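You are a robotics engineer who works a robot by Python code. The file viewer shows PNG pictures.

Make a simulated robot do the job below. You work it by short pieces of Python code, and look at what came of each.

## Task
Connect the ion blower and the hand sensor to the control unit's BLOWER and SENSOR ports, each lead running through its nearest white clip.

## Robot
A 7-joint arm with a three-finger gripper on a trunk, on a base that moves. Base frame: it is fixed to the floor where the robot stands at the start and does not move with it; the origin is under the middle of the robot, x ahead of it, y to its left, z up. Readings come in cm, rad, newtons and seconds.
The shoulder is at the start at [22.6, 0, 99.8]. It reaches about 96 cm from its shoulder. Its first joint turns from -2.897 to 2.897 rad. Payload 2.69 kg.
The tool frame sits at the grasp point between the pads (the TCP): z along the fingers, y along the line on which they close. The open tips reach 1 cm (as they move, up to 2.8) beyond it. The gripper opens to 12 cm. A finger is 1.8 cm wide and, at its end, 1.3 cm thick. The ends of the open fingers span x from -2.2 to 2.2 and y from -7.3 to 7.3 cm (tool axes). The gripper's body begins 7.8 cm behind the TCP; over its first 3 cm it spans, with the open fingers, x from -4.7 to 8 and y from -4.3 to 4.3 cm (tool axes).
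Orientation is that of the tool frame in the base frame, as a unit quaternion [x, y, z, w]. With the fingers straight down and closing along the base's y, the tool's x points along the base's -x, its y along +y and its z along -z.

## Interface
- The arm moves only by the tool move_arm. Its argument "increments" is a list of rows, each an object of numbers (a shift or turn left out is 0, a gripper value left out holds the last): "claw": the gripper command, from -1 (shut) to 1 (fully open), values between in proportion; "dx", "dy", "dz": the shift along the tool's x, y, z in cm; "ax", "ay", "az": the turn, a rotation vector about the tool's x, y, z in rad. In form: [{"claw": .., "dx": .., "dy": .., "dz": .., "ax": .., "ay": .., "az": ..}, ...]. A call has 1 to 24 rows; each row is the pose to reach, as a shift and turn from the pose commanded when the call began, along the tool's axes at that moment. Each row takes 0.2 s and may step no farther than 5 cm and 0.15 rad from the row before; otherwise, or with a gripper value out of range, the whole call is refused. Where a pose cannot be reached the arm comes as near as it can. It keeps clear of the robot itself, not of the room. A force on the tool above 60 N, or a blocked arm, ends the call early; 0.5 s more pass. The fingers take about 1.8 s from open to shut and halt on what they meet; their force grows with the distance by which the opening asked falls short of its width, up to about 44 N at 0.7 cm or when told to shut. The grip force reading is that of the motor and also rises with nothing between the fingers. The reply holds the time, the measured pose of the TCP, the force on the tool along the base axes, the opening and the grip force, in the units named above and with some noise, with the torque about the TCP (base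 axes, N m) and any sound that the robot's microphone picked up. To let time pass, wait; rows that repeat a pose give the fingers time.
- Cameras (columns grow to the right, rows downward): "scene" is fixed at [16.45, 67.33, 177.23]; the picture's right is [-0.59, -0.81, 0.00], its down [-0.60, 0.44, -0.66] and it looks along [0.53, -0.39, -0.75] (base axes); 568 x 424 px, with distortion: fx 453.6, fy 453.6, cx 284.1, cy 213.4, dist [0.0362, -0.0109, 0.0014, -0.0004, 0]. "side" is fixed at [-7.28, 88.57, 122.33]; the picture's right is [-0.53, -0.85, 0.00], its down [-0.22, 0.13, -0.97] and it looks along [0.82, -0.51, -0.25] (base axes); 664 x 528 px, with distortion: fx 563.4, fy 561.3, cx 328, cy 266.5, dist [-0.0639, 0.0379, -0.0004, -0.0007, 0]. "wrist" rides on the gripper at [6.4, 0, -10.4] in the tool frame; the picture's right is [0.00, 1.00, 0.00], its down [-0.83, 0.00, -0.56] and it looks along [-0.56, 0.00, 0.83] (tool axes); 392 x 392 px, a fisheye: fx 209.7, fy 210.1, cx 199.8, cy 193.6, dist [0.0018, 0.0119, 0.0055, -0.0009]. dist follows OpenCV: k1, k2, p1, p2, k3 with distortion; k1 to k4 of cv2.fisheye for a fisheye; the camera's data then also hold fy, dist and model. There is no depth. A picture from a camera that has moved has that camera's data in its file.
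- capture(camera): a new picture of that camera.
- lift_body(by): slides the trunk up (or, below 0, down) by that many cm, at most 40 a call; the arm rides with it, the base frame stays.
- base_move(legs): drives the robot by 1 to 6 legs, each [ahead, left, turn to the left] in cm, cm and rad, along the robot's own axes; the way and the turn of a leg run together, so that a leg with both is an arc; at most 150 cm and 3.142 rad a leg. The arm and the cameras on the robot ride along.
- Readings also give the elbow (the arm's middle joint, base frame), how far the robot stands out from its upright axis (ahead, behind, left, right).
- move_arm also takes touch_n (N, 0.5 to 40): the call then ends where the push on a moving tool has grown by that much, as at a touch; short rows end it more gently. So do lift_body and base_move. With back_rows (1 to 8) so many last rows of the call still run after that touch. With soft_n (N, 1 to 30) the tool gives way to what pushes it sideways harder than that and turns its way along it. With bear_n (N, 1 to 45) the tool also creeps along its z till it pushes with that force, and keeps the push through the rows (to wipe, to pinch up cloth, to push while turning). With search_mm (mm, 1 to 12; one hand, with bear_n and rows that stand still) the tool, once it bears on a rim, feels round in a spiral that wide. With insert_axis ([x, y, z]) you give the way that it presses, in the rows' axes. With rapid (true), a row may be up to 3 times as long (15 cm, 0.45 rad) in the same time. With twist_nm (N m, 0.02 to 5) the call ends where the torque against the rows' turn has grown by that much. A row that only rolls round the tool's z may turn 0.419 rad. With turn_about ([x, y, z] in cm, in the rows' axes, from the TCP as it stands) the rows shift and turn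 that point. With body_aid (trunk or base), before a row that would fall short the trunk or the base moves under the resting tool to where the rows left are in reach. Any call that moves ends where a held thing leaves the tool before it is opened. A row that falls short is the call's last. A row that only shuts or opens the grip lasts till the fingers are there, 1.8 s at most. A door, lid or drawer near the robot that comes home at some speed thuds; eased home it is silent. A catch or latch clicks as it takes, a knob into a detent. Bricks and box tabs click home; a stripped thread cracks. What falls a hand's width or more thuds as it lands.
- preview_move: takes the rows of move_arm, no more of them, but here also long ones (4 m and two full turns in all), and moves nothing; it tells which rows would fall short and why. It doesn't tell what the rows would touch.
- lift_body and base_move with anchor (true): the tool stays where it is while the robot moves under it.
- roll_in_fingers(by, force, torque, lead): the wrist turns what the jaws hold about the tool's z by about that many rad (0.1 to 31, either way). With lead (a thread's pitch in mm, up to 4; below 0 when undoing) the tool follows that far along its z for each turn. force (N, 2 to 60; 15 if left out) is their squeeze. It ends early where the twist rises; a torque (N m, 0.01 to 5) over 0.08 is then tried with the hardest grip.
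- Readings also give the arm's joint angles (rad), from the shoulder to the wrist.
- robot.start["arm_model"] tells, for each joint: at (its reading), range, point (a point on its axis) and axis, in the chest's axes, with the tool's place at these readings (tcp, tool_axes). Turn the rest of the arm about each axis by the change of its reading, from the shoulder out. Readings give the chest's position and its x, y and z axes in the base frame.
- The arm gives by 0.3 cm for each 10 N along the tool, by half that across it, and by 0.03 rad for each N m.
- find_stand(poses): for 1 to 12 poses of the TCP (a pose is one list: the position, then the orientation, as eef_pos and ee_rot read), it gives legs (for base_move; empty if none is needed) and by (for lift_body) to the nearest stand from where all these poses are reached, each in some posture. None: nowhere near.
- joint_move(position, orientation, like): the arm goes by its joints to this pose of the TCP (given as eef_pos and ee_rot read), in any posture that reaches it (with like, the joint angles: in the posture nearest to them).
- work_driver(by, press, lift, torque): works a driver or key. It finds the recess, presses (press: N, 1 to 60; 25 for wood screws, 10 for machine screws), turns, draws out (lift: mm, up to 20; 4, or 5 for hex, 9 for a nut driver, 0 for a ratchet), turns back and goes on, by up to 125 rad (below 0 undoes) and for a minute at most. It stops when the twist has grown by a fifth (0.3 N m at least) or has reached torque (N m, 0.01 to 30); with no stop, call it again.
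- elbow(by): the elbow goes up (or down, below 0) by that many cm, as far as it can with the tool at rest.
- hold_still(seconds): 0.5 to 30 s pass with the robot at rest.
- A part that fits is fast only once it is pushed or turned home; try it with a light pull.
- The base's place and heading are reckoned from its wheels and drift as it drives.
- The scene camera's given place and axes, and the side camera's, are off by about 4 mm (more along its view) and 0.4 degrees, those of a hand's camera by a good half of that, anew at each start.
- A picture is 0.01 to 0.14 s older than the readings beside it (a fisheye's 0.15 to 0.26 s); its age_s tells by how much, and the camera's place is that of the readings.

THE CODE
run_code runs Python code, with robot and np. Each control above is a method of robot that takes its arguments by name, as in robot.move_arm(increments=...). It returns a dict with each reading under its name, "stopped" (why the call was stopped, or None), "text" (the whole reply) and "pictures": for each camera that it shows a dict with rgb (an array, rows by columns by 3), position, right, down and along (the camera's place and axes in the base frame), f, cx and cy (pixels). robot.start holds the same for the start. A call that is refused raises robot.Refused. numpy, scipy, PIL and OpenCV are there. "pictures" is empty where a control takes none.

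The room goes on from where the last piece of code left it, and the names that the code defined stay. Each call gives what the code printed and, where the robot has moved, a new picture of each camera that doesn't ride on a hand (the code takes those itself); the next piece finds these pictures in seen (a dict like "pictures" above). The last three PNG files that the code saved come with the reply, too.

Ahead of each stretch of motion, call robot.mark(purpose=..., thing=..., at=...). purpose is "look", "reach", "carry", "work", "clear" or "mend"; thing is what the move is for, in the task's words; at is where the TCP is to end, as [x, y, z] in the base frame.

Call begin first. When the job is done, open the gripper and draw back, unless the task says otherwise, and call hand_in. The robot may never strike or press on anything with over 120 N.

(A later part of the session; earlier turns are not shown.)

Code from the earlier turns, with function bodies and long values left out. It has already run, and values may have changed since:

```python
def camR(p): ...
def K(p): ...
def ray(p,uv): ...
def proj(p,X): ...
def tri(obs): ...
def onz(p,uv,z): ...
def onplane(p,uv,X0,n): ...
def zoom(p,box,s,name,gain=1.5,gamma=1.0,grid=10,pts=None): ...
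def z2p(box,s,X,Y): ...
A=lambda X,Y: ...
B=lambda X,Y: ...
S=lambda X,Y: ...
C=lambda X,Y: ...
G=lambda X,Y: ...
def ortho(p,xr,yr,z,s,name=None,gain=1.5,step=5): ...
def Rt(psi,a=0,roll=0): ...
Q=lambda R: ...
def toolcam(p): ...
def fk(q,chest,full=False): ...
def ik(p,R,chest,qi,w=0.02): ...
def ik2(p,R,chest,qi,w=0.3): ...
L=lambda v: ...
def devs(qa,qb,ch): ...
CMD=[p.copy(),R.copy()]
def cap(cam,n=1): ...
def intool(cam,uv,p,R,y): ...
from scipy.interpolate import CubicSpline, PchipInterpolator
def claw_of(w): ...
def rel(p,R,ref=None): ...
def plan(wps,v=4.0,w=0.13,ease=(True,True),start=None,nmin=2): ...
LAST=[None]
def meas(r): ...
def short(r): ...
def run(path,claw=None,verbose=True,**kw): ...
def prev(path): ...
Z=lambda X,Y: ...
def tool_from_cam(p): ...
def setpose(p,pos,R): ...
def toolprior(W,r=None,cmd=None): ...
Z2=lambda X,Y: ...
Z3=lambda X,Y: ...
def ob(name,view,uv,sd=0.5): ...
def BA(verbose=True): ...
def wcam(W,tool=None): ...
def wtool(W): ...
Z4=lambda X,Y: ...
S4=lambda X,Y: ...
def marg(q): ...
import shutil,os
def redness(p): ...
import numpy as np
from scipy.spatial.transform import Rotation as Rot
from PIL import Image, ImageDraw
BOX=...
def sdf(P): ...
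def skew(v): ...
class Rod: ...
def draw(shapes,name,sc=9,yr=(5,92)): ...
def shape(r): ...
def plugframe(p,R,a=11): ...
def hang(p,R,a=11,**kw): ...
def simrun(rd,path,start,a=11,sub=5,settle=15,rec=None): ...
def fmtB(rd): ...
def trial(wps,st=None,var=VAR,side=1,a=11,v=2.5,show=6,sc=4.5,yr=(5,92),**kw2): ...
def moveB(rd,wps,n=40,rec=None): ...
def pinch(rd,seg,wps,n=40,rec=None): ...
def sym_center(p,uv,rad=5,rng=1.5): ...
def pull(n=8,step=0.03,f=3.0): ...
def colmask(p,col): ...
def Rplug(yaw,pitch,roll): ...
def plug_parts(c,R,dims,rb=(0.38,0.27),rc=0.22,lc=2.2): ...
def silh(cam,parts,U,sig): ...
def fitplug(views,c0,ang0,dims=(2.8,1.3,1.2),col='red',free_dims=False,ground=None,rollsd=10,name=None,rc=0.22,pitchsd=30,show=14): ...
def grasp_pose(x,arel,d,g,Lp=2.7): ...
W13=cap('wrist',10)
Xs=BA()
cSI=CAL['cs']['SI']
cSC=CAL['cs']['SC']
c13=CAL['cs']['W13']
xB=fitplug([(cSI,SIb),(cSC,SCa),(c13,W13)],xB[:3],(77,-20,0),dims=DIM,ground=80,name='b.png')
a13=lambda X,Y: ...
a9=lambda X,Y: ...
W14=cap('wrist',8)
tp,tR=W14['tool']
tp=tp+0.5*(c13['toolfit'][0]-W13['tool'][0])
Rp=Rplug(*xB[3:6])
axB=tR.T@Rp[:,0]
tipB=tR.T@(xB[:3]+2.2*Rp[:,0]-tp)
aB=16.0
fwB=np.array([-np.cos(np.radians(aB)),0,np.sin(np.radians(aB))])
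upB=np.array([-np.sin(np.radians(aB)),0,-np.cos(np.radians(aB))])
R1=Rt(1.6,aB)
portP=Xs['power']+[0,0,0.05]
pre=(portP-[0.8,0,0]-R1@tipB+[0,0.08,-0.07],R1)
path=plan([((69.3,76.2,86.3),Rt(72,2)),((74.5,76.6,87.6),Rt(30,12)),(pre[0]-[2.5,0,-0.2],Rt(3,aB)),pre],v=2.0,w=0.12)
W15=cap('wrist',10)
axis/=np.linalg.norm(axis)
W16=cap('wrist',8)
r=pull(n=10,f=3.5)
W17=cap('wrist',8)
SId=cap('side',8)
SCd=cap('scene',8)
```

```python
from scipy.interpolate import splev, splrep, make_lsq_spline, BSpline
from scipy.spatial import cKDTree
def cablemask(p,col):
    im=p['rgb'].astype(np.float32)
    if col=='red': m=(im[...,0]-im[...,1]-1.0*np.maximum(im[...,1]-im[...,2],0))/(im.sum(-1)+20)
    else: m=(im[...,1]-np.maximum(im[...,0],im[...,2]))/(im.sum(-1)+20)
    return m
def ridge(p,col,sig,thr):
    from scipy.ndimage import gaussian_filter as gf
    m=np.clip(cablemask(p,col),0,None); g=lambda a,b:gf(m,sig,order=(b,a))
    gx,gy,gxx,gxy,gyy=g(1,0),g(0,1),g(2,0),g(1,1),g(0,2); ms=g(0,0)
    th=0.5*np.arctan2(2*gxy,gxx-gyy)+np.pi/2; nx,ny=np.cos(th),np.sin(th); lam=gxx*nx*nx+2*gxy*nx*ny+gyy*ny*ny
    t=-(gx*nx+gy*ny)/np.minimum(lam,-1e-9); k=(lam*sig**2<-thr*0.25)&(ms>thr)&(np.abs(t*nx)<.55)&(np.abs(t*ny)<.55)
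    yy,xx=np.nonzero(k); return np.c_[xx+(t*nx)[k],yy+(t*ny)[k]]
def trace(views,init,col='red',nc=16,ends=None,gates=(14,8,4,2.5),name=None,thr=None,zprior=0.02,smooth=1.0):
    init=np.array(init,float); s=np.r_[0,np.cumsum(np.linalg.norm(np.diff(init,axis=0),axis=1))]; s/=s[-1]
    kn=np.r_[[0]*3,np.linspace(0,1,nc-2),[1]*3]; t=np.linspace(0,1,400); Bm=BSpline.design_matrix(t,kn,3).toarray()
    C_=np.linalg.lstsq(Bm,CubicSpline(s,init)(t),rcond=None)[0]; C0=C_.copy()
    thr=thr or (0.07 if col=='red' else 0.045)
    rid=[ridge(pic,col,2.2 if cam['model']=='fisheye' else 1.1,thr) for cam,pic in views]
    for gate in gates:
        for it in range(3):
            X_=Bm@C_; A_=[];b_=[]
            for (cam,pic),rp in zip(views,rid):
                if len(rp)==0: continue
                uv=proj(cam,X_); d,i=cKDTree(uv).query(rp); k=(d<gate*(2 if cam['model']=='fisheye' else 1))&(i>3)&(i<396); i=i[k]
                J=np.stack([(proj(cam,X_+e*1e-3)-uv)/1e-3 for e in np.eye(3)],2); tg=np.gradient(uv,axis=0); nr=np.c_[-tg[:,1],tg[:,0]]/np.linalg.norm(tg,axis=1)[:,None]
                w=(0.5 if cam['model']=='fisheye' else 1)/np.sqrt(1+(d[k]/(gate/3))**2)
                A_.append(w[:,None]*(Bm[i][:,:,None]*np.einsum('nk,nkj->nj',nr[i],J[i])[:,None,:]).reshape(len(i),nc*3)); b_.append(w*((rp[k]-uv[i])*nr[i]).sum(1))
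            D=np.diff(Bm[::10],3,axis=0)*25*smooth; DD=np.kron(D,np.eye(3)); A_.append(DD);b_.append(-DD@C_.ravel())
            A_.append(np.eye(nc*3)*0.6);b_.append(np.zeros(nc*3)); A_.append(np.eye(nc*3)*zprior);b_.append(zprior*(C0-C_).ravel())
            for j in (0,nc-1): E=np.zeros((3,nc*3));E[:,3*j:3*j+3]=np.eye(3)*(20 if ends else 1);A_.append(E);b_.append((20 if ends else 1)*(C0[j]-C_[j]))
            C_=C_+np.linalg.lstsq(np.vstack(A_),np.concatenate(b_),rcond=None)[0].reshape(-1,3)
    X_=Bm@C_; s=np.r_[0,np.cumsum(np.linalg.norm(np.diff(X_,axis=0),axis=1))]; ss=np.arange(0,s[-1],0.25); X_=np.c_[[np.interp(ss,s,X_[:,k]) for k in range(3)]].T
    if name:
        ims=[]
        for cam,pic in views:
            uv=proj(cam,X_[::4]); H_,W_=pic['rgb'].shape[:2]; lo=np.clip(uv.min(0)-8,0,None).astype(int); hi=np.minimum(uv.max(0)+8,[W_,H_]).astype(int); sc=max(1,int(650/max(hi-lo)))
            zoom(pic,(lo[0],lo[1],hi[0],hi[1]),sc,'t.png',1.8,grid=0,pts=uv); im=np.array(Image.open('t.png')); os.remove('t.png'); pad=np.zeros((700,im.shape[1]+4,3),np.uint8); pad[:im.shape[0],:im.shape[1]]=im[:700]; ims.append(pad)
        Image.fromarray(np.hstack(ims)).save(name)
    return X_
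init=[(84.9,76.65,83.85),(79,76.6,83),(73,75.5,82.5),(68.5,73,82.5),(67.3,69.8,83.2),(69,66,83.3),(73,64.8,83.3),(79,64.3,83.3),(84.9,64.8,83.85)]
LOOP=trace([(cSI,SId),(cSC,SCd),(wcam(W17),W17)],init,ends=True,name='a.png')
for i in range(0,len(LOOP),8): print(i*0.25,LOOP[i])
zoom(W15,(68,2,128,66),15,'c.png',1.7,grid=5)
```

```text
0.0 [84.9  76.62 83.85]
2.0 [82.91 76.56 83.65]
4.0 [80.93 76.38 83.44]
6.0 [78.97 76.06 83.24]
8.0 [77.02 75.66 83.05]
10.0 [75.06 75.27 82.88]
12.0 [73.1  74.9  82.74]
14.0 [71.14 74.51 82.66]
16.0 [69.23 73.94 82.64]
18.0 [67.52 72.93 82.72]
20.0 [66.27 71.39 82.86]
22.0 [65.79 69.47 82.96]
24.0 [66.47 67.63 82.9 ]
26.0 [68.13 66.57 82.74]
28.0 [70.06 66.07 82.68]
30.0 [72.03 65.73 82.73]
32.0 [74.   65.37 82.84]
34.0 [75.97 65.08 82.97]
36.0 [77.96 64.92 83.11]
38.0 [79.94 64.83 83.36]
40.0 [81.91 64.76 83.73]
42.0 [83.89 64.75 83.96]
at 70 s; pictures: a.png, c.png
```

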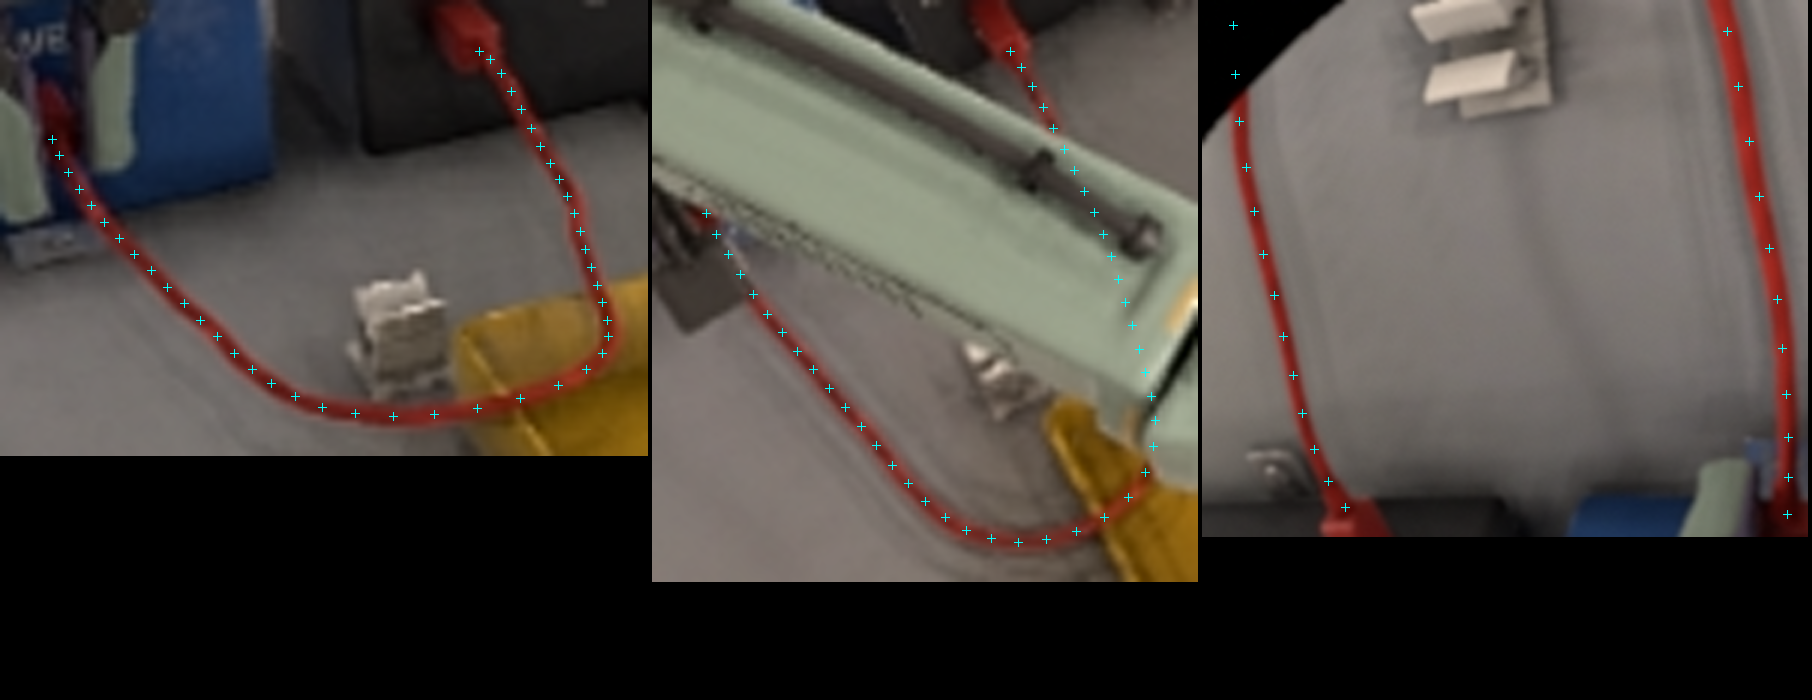

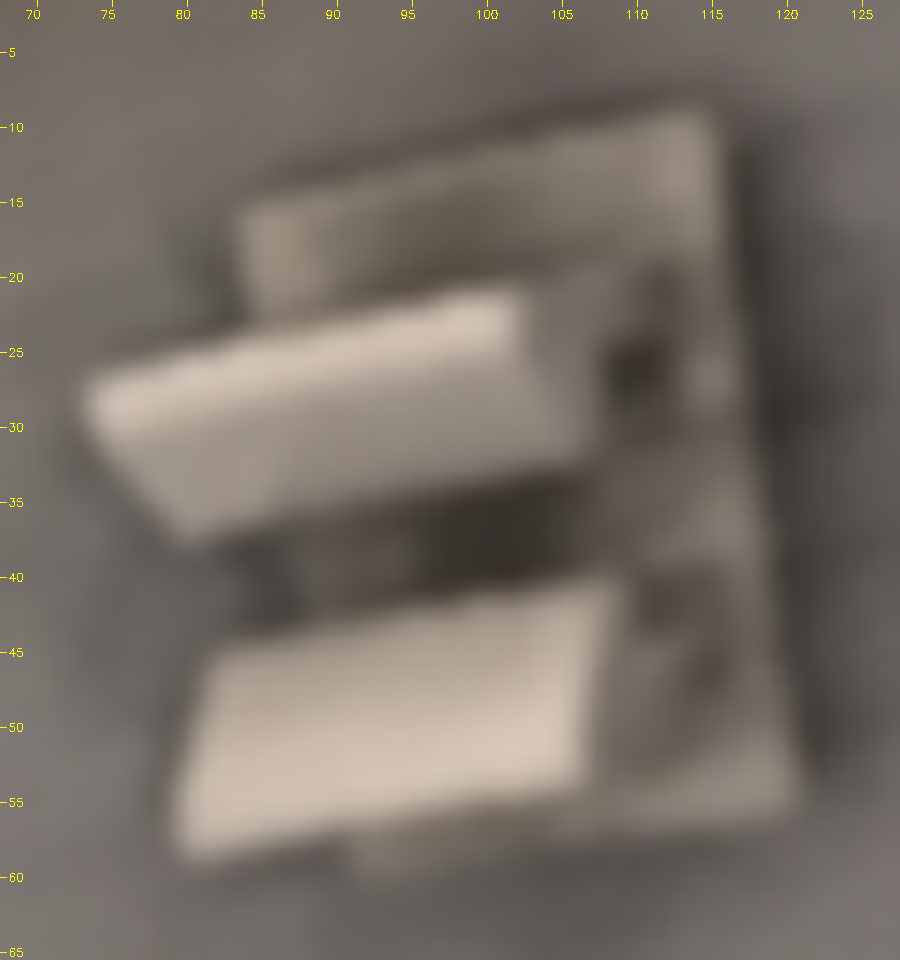

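```python
def cable_at(X_,s):
    i=int(round(s/0.25)); t=X_[min(i+3,len(X_)-1)]-X_[max(i-3,0)]; return X_[i],t/np.linalg.norm(t)
pc,tc=cable_at(LOOP,18); print(pc,tc,len(LOOP)*.25)
BOX[5]=((73.9,69.1,80),(75.5,71,80.2)); BLO=np.array([b[0] for b in BOX],float);BHI=np.array([b[1] for b in BOX],float)
for k in (1,2,3,4): BHI[k,2]=82.7
def looprod(pA,pB,side=1,**kw):
    rd=Rod(side=side,**kw); rd.q=Rot.from_rotvec(Rod(side=side).th0).as_matrix(); R0=np.diag([-1.,-1,1])
    for i in range(3): rd.step(np.array(pA)+[0,0,0],R0,contact=False) ; rd.V*=0
    idx=np.where(rd.seg==rd.N)[0][:8]; b0=rd.x[-1].copy()
    for t in np.r_[np.linspace(0,1,15),np.ones(15)]:
        rd.pins=[(i,b0+(np.array(pB)-b0)*t+rd.loc[i],2.0) for i in idx]; rd.step(np.array(pA),R0)
    return rd
def pinch2(rd,s,wps,n=40,rec=None):
    sa=(rd.seg+rd.loc[:,0]/rd.l)*rd.l; idx=[i for i in np.where((np.abs(sa-s)<1.0)&(rd.seg<rd.N))[0]]; off=sa[idx]-s
    base=[p for p in rd.pins if rd.seg[p[0]]==rd.N]; d=rd.P[idx[-1]]-rd.P[idx[0]]; d/=np.linalg.norm(d); c=rd.P[idx].mean(0)-d*off.mean()
    ys=np.degrees(np.unwrap(np.radians([np.degrees(np.arctan2(d[1],d[0]))]+[w[1] for w in wps])));pit=np.array([np.degrees(np.arcsin(d[2]))]+[w[2] for w in wps]);ps=np.array([c]+[w[0] for w in wps],float); s_=np.r_[0,np.cumsum(np.linalg.norm(np.diff(ps,axis=0),axis=1)+0.1*np.abs(np.diff(ys)))]
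    for t in list(np.linspace(0,s_[-1],n))+[s_[-1]]*15:
        p_=np.array([np.interp(t,s_,ps[:,k]) for k in range(3)]); u=Rplug(np.interp(t,s_,ys),np.interp(t,s_,pit),0)[:,0]
        rd.pins=base+[(i,p_+o*u,6.0) for i,o in zip(idx,off)]; rd.step(rd.p0,rd.R0)
        if rec is not None: rec.append(shape(rd))
    return rd
ims=[]
for kw in [dict(lam=4.5,mu=0.3),dict(lam=4.5,mu=0.3,set_=0.5),dict(lam=6,mu=0.3,set_=0.3),dict(lam=3.6,mu=0.3,set_=0.7)]:
    rd=looprod((84.9,64.8,83.85),(84.9,76.65,83.85),Lc=42.9,**kw); s0=shape(rd)
    pinch2(rd,42.9-18,[((71,73.4,84),65,0),((74.68,73.4,83),90,3)]); s1=shape(rd)
    pinch2(rd,42.9-18,[((74.68,73.4,80.7),90,5)],n=15); s2=shape(rd)
    ims.append(np.array(draw([s0,s1,s2],None,sc=11,yr=(54,89))))
Image.fromarray(np.hstack(ims)).save('a.png')
```

```text
[67.52 72.93 82.72] [-0.76 -0.64  0.06] 43.25
at 70 s; pictures: a.png
```

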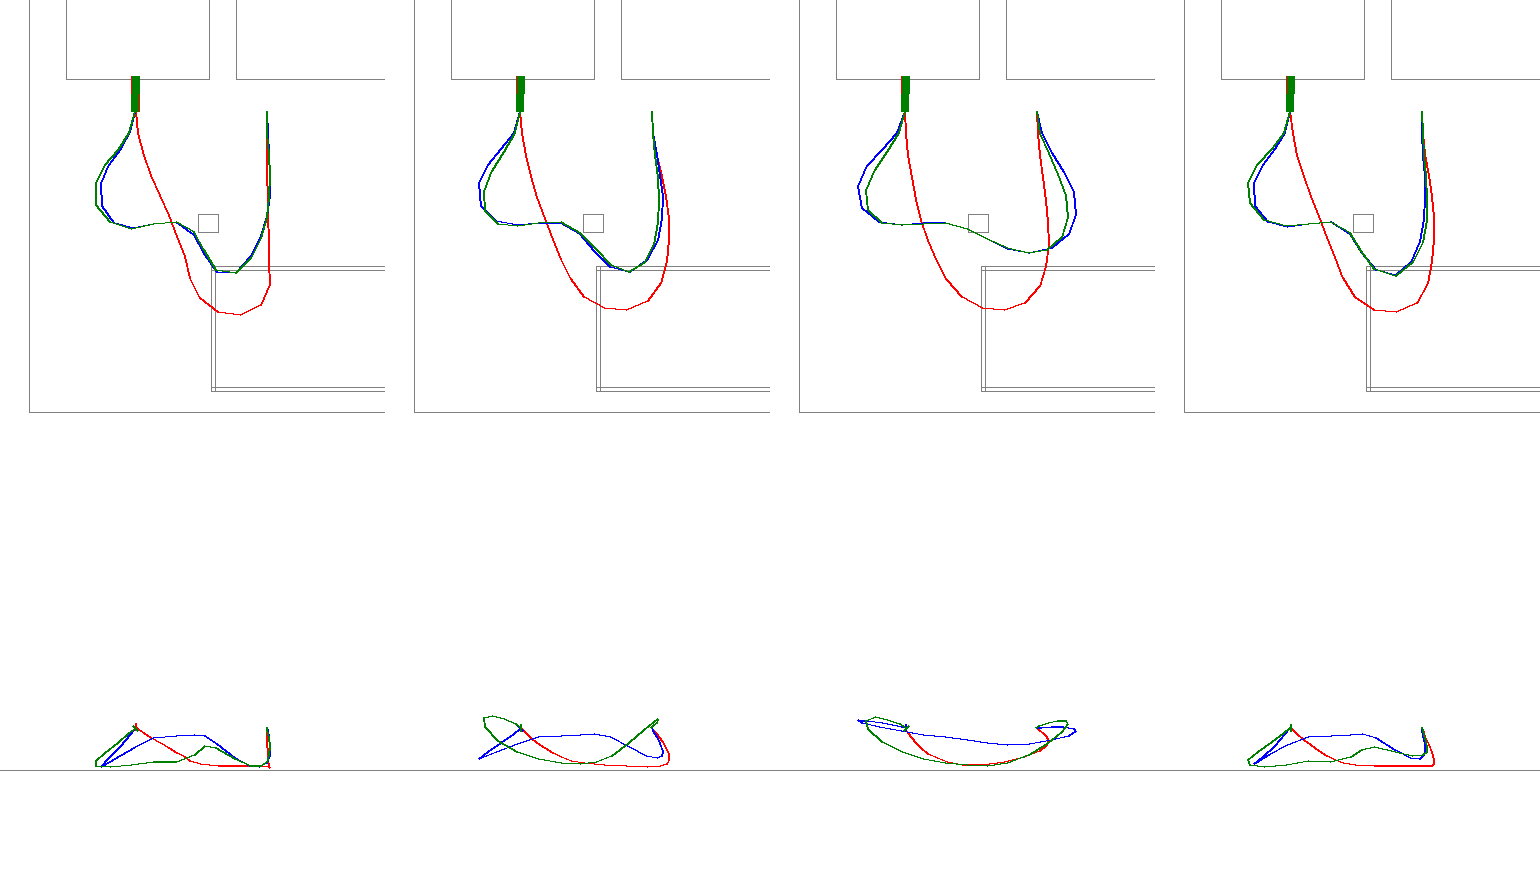

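```python
def pinch2(rd,s,wps,n=40,rec=None,lo=-0.9,hi=0.9):
    sa=(rd.seg+rd.loc[:,0]/rd.l)*rd.l; idx=[i for i in np.where((sa-s>lo)&(sa-s<hi)&(rd.seg<rd.N))[0]]; off=sa[idx]-s
    base=[p for p in rd.pins if rd.seg[p[0]]==rd.N]; d=rd.P[idx[-1]]-rd.P[idx[0]]; d/=np.linalg.norm(d); c=rd.P[idx].mean(0)-d*off.mean()
    ys=np.degrees(np.unwrap(np.radians([np.degrees(np.arctan2(d[1],d[0]))]+[w[1] for w in wps])));pit=np.array([np.degrees(np.arcsin(d[2]))]+[w[2] for w in wps]);ps=np.array([c]+[w[0] for w in wps],float); s_=np.r_[0,np.cumsum(np.linalg.norm(np.diff(ps,axis=0),axis=1)+0.1*np.abs(np.diff(ys)))]
    for t in list(np.linspace(0,s_[-1],n))+[s_[-1]]*15:
        p_=np.array([np.interp(t,s_,ps[:,k]) for k in range(3)]); u=Rplug(np.interp(t,s_,ys),np.interp(t,s_,pit),0)[:,0]
        rd.pins=base+[(i,p_+o*u,6.0) for i,o in zip(idx,off)]; rd.step(rd.p0,rd.R0)
        if rec is not None: rec.append(shape(rd))
    return rd
BHI[5,2]=79.9
out=[]
for y,lo,hi,yaw,pit in [(73.4,-2.2,0.9,100,5),(66.7,-0.9,2.2,90,-5)]:
    ims=[]
    for kw in [dict(lam=4.5,mu=0.3),dict(lam=4.5,mu=0.3,set_=0.5),dict(lam=6,mu=0.3,set_=0.3),dict(lam=3.6,mu=0.3,set_=0.7)]:
        rd=looprod((84.9,64.8,83.85),(84.9,76.65,83.85),Lc=42.9,**kw); s0=shape(rd)
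        pinch2(rd,42.9-18,[((71,(73+y)/2,84.5),65,0),((74.5,y,83),yaw,pit)],lo=lo,hi=hi); s1=shape(rd)
        pinch2(rd,42.9-18,[((74.5,y,80.7),yaw,pit)],n=15,lo=lo,hi=hi); s2=shape(rd)
        ims.append(np.array(draw([s0,s1,s2],None,sc=9,yr=(50,89)))[:650])
    out.append(np.hstack(ims))
Image.fromarray(np.vstack(out)).save('a.png')
```

```text
at 70 s; pictures: a.png
```

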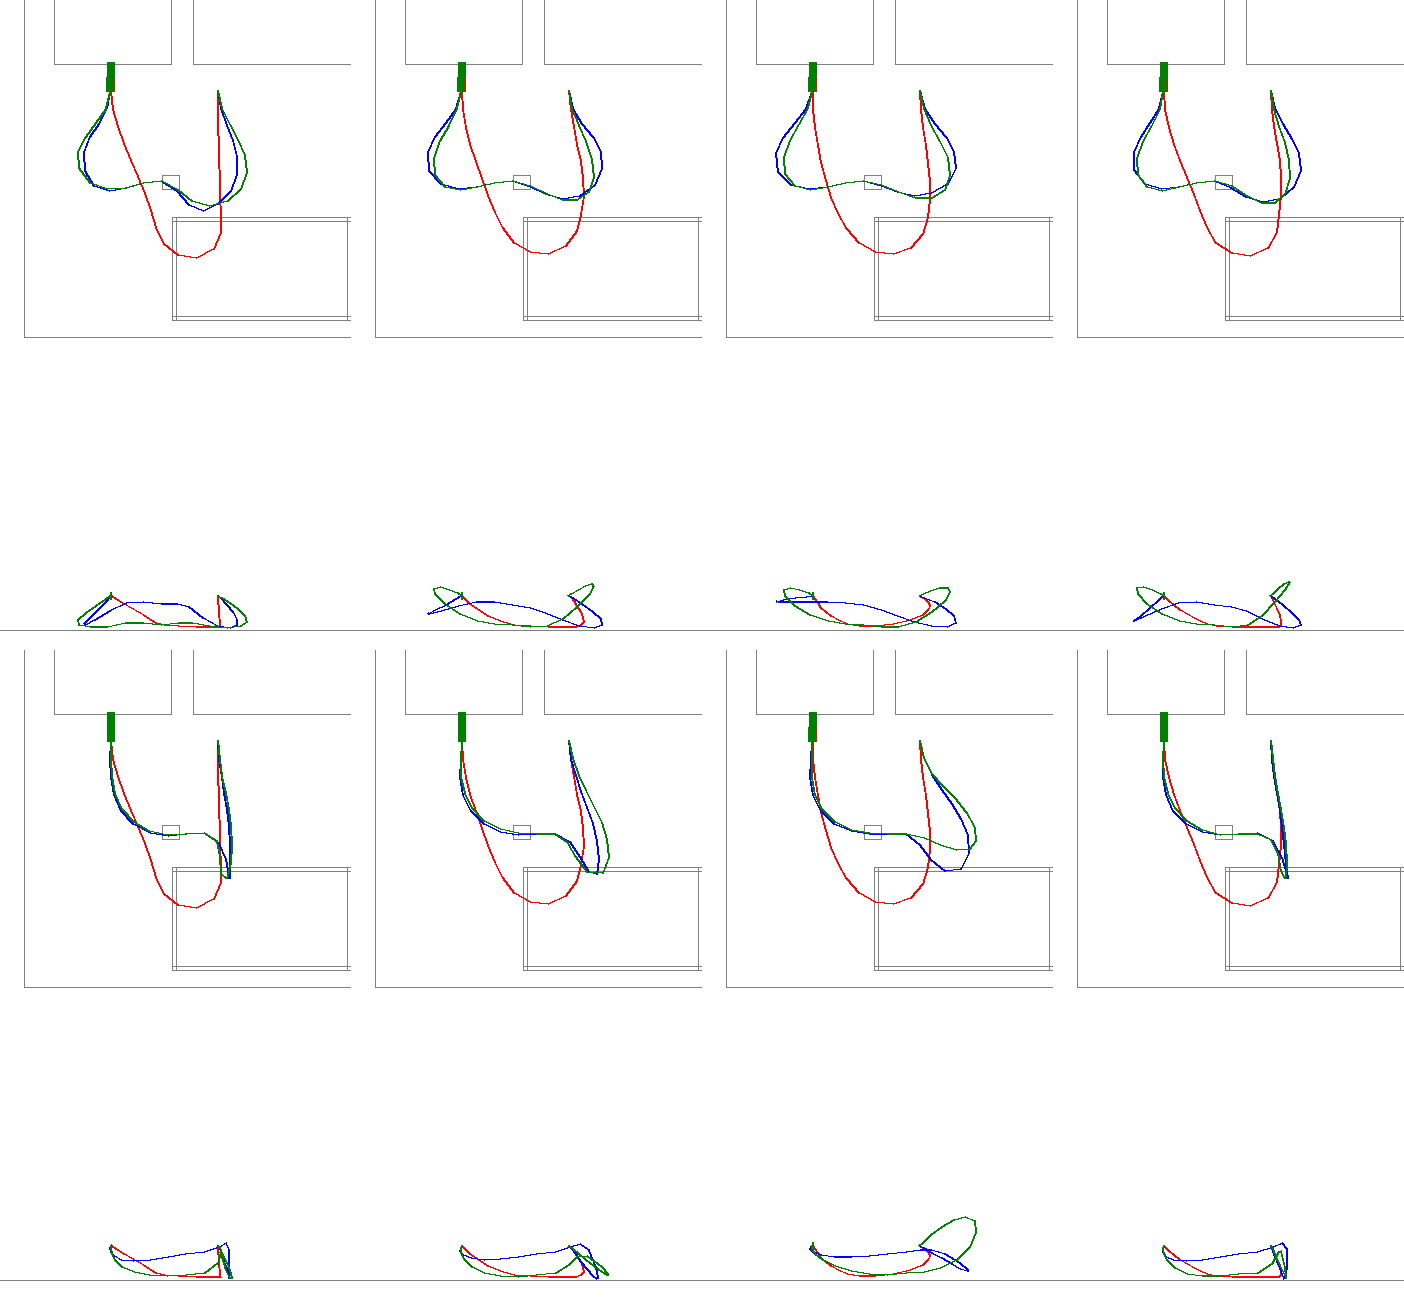

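```python
p0,R0=CMD[0].copy(),CMD[1].copy()
robot.mark(purpose="clear",thing="red lead's plug in the POWER port",at=L(p0))
r=run([(p0,R0)],claw=claw_of(3.0),verbose=False)
Rg=Rt(np.degrees(np.arctan2(-tc[1],-tc[0])),-8); pg=pc-Rg[:,2]*2.35; print(pg)
robot.mark(purpose="reach",thing="red lead, beside its middle",at=L(pg))
hv=(pg+[0,0,2.6],Rg)
path=plan([(p0+[-1.3,0,3.2],R0),((76,75.3,90.3),Rt(18,6)),hv],v=2.6)
r=run(path+[hv,hv],claw=[claw_of(3.0)]*4+[claw_of(2.4)]*(len(path)-2))
W18=cap('wrist',8); toolprior(W18,r,CMD); SIe=cap('side',8);SCe=cap('scene',8)
zoom(W18,(0,0,392,392),3,'b.png',1.4,grid=20)
LOOP=trace([(cSI,SIe),(cSC,SCe),(wcam(W18),W18)],LOOP[::12].tolist()+[LOOP[-1]],ends=True,name='a.png',gates=(6,4,2.5))
for s in (14,16,18,20,22): print(s,*cable_at(LOOP,s))
```

```text
[67.77 73.14 85.05]
t 72.8 pos [67.79, 73.24, 87.66] F [-0.4, -0.2, -0.8] T [-0.01, 0.0, -0.01] w 2.33 gf 0.1 q [-1.714, 1.759, 1.527, 1.227, -1.759, -1.815, -0.227] stopped: None
   > mean force: [-0.54, 0.08, -0.12]
   > joints allow a turn about the tool's z of: [3.142, -2.793]
   err to last row [0.02 0.1  0.01] [0.12 0.35 0.15]
14 [71.18 74.45 82.43] [-0.97 -0.23  0.02]
16 [69.27 73.86 82.52] [-0.92 -0.38  0.07]
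18 [67.55 72.87 82.68] [-0.77 -0.63  0.08]
20 [66.28 71.34 82.83] [-0.46 -0.89  0.07]
22 [65.8  69.43 82.95] [ 0.   -1.    0.06]
at 73 s; pictures: scene, side, b.png, a.png
```

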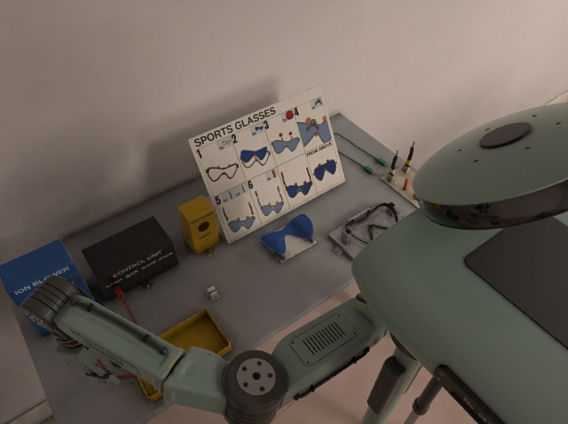

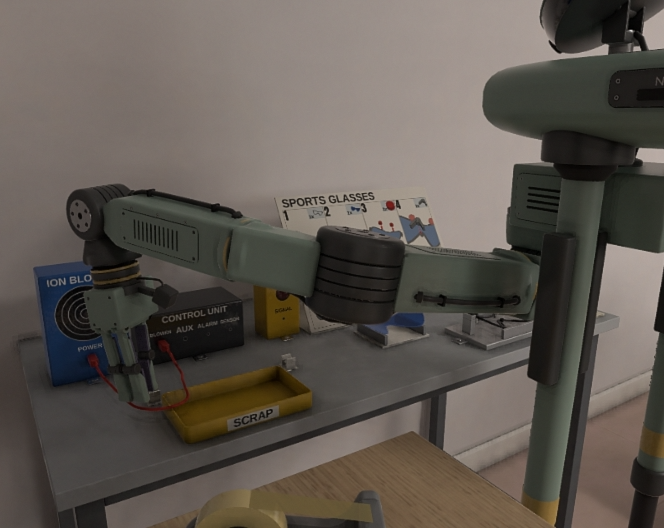

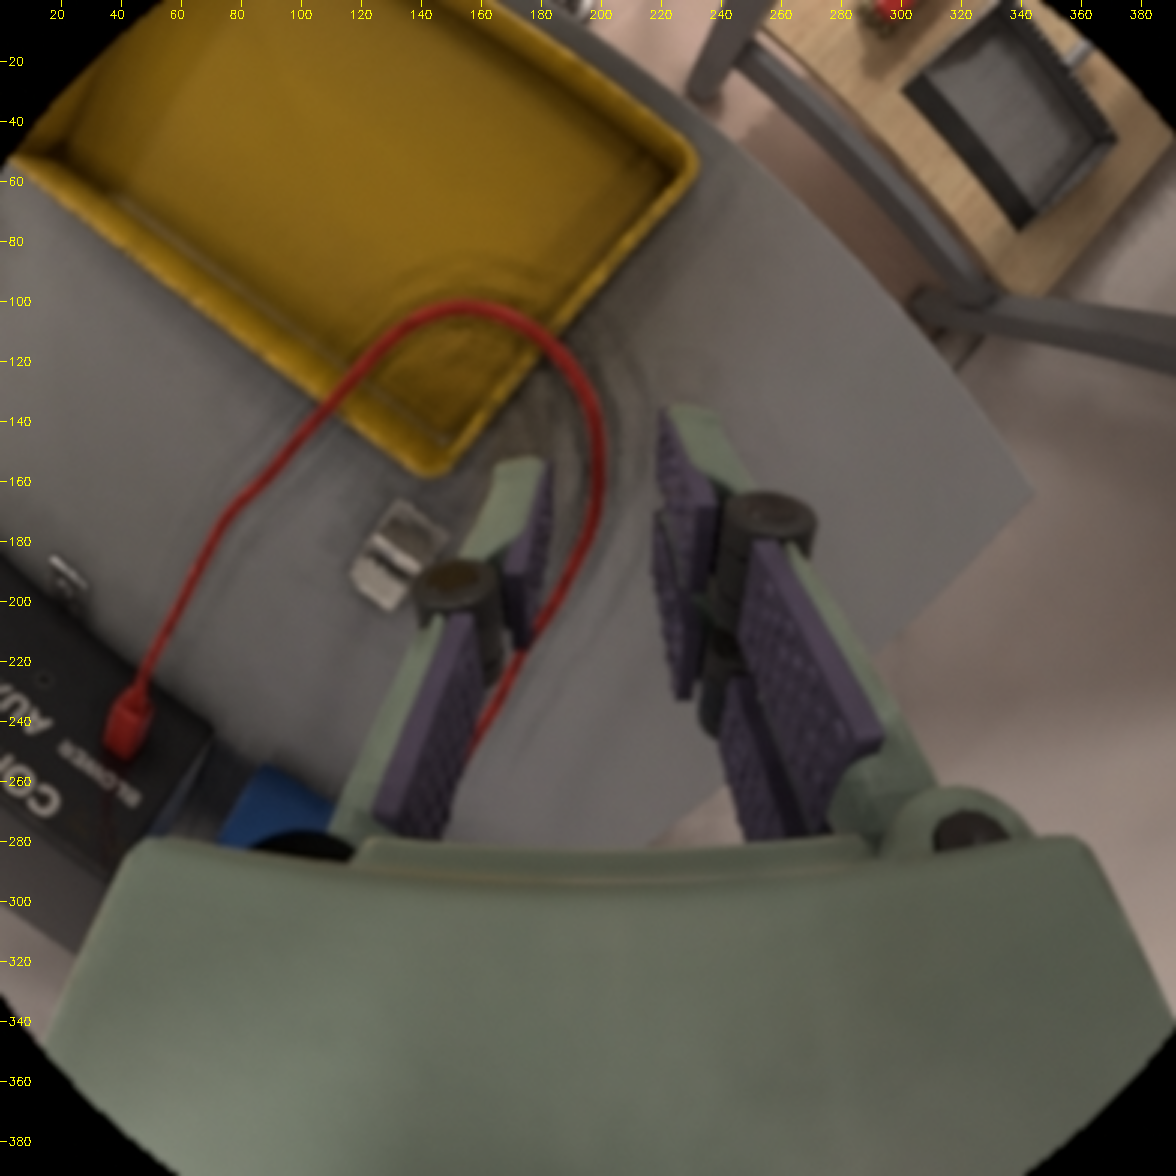

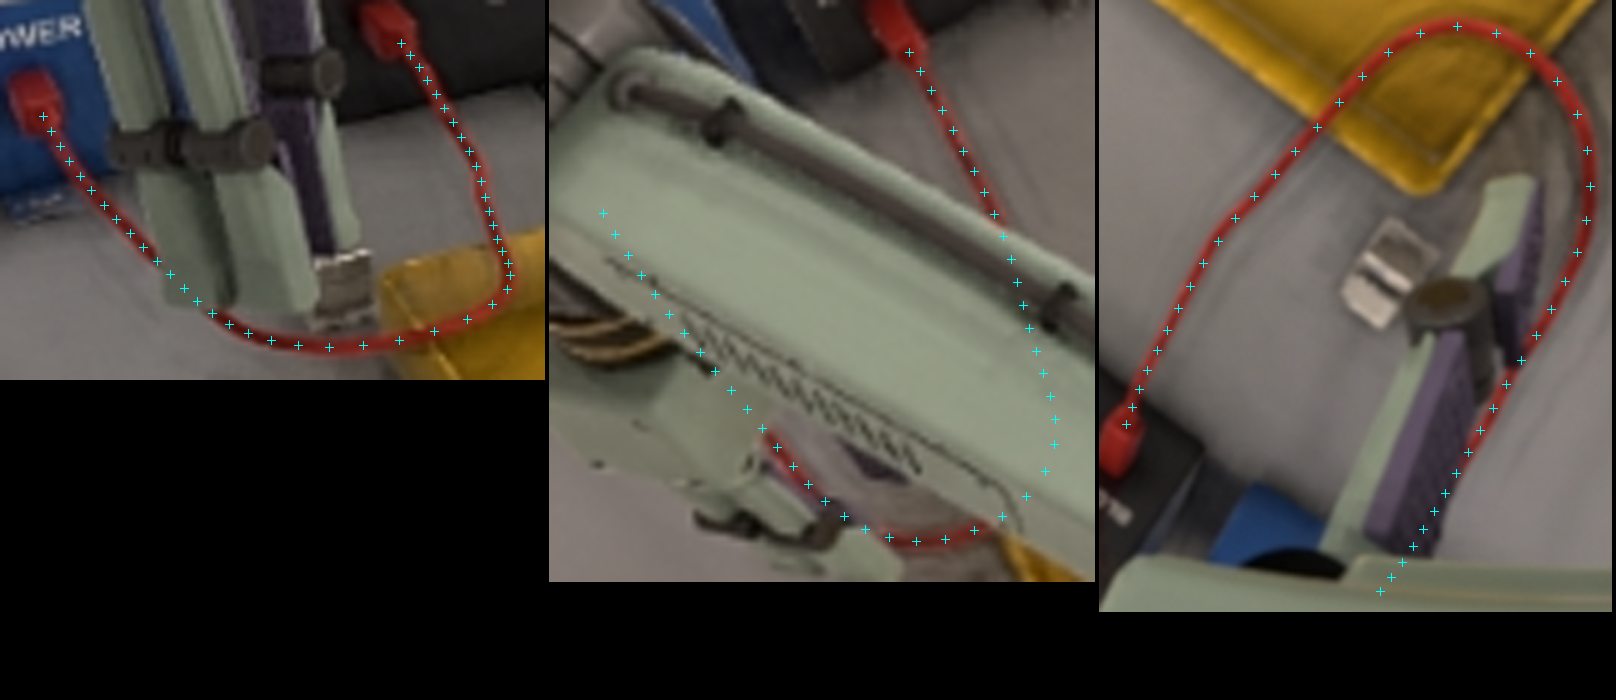

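```python
pc,tc=cable_at(LOOP,18); pg=pc-Rg[:,2]*2.3+(CMD[0]-W18['tool'][0]); print(pg)
g=(pg,Rg); path=plan([g],v=1.3)
r=run(path+[g,g],claw=[claw_of(1.9)]*(len(path)+1)+[-1])
W19=cap('wrist',8); toolprior(W19,r,CMD); SIf=cap('side',8)
zoom(W19,(140,90,270,230),8,'a.png',1.8,grid=10)
zoom(SIf,(105,375,195,430),12,'b.png',1.9,grid=10)
```

```text
[67.75 73.   84.92]
t 74.8 pos [67.64, 73.12, 85.09] F [0.4, -0.1, -0.5] T [0.02, -0.01, 0.01] w 0.31 gf 35.5 q [-1.73, 1.728, 1.553, 1.264, -1.742, -1.775, -0.241] stopped: None
   > mean force: [0.05, 0.21, -0.12]
   > joints allow a turn about the tool's z of: [3.142, -2.793]
   err to last row [-0.11  0.12  0.17] [0.19 0.5  0.14]
at 75 s; pictures: scene, side, a.png, b.png
```

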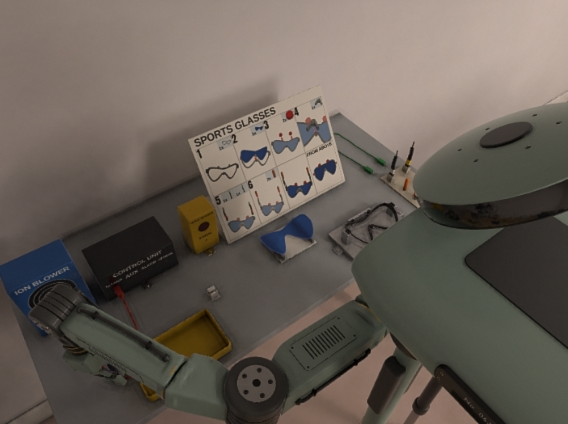

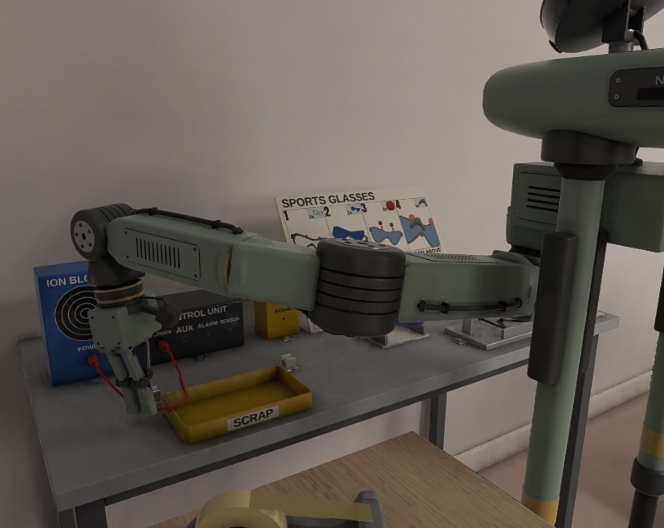

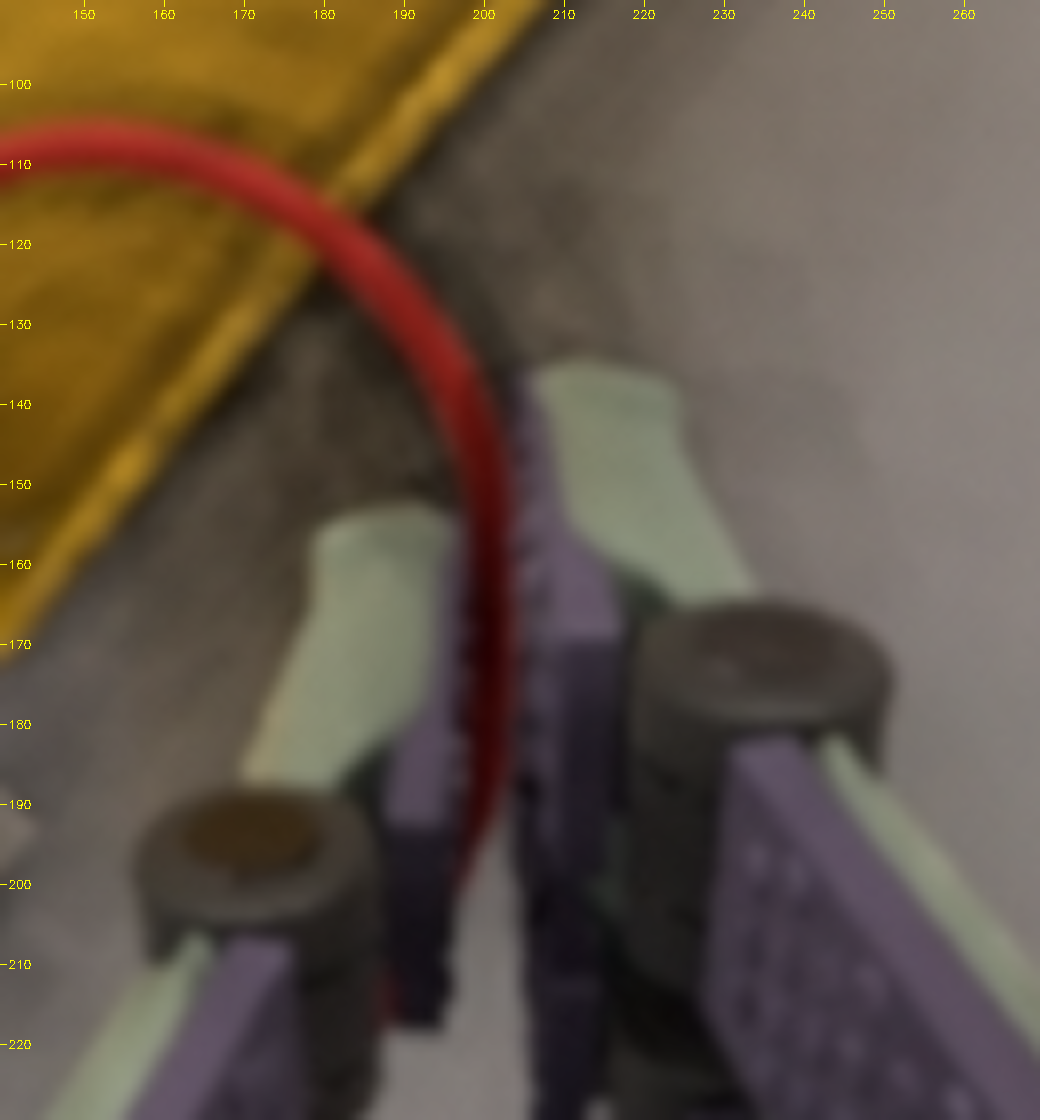

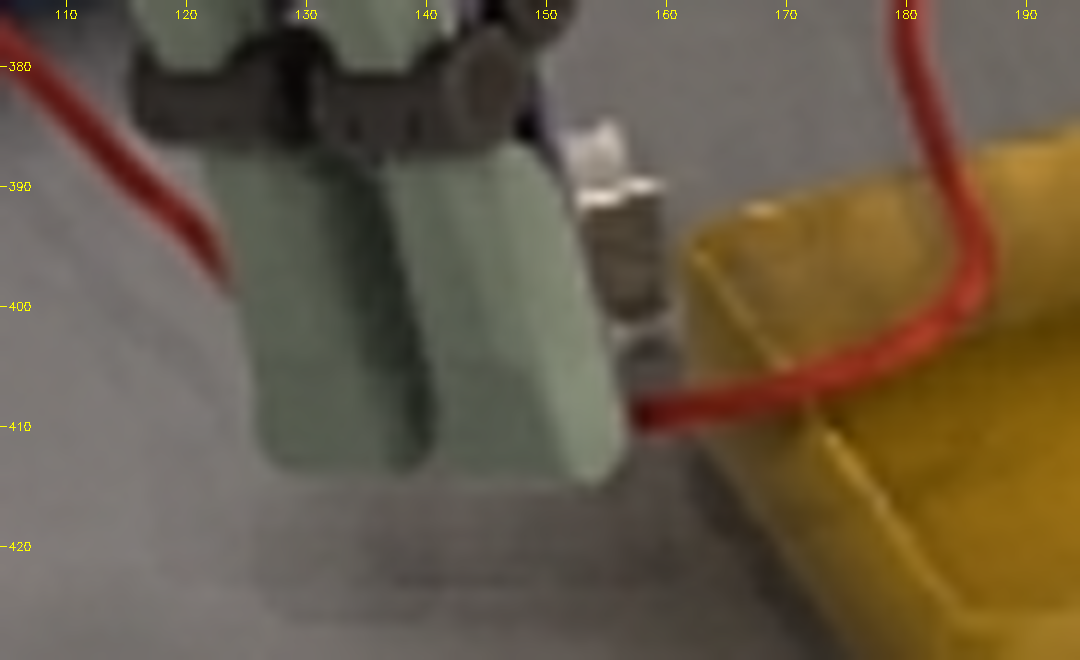

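```python
robot.mark(purpose="carry",thing="red lead to the left white clip",at=[74.6,73.65,83.0])
hv=(np.array([74.55,73.65,85.3]),Rt(97,0))
path=plan([((68.6,73.4,86.6),Rt(48,-7)),((72.5,73.7,86.6),Rt(80,-2)),hv],v=1.5,w=0.11)
r=run(path+[hv,hv])
W20=cap('wrist',8); toolprior(W20,r,CMD); SIg=cap('side',8);SCg=cap('scene',8)
zoom(W20,(0,0,392,392),3,'a.png',1.4,grid=20)
zoom(SIg,(70,330,220,430),8,'b.png',1.9,grid=10)
```

```text
t 77.5 pos [74.5, 73.73, 85.26] F [-1.2, 0.4, 0.0] T [0.02, 0.01, 0.0] w 0.31 gf 44.0 q [-1.63, 1.754, 1.59, 1.21, -1.742, -1.625, -1.264] stopped: None
   > mean force: [0.14, -0.41, -0.21]
   > joints allow a turn about the tool's z of: [4.189, -1.745]
   err to last row [-0.05  0.08 -0.04] [ 0.13  0.5  -0.35]
at 78 s; pictures: scene, side, a.png, b.png
```

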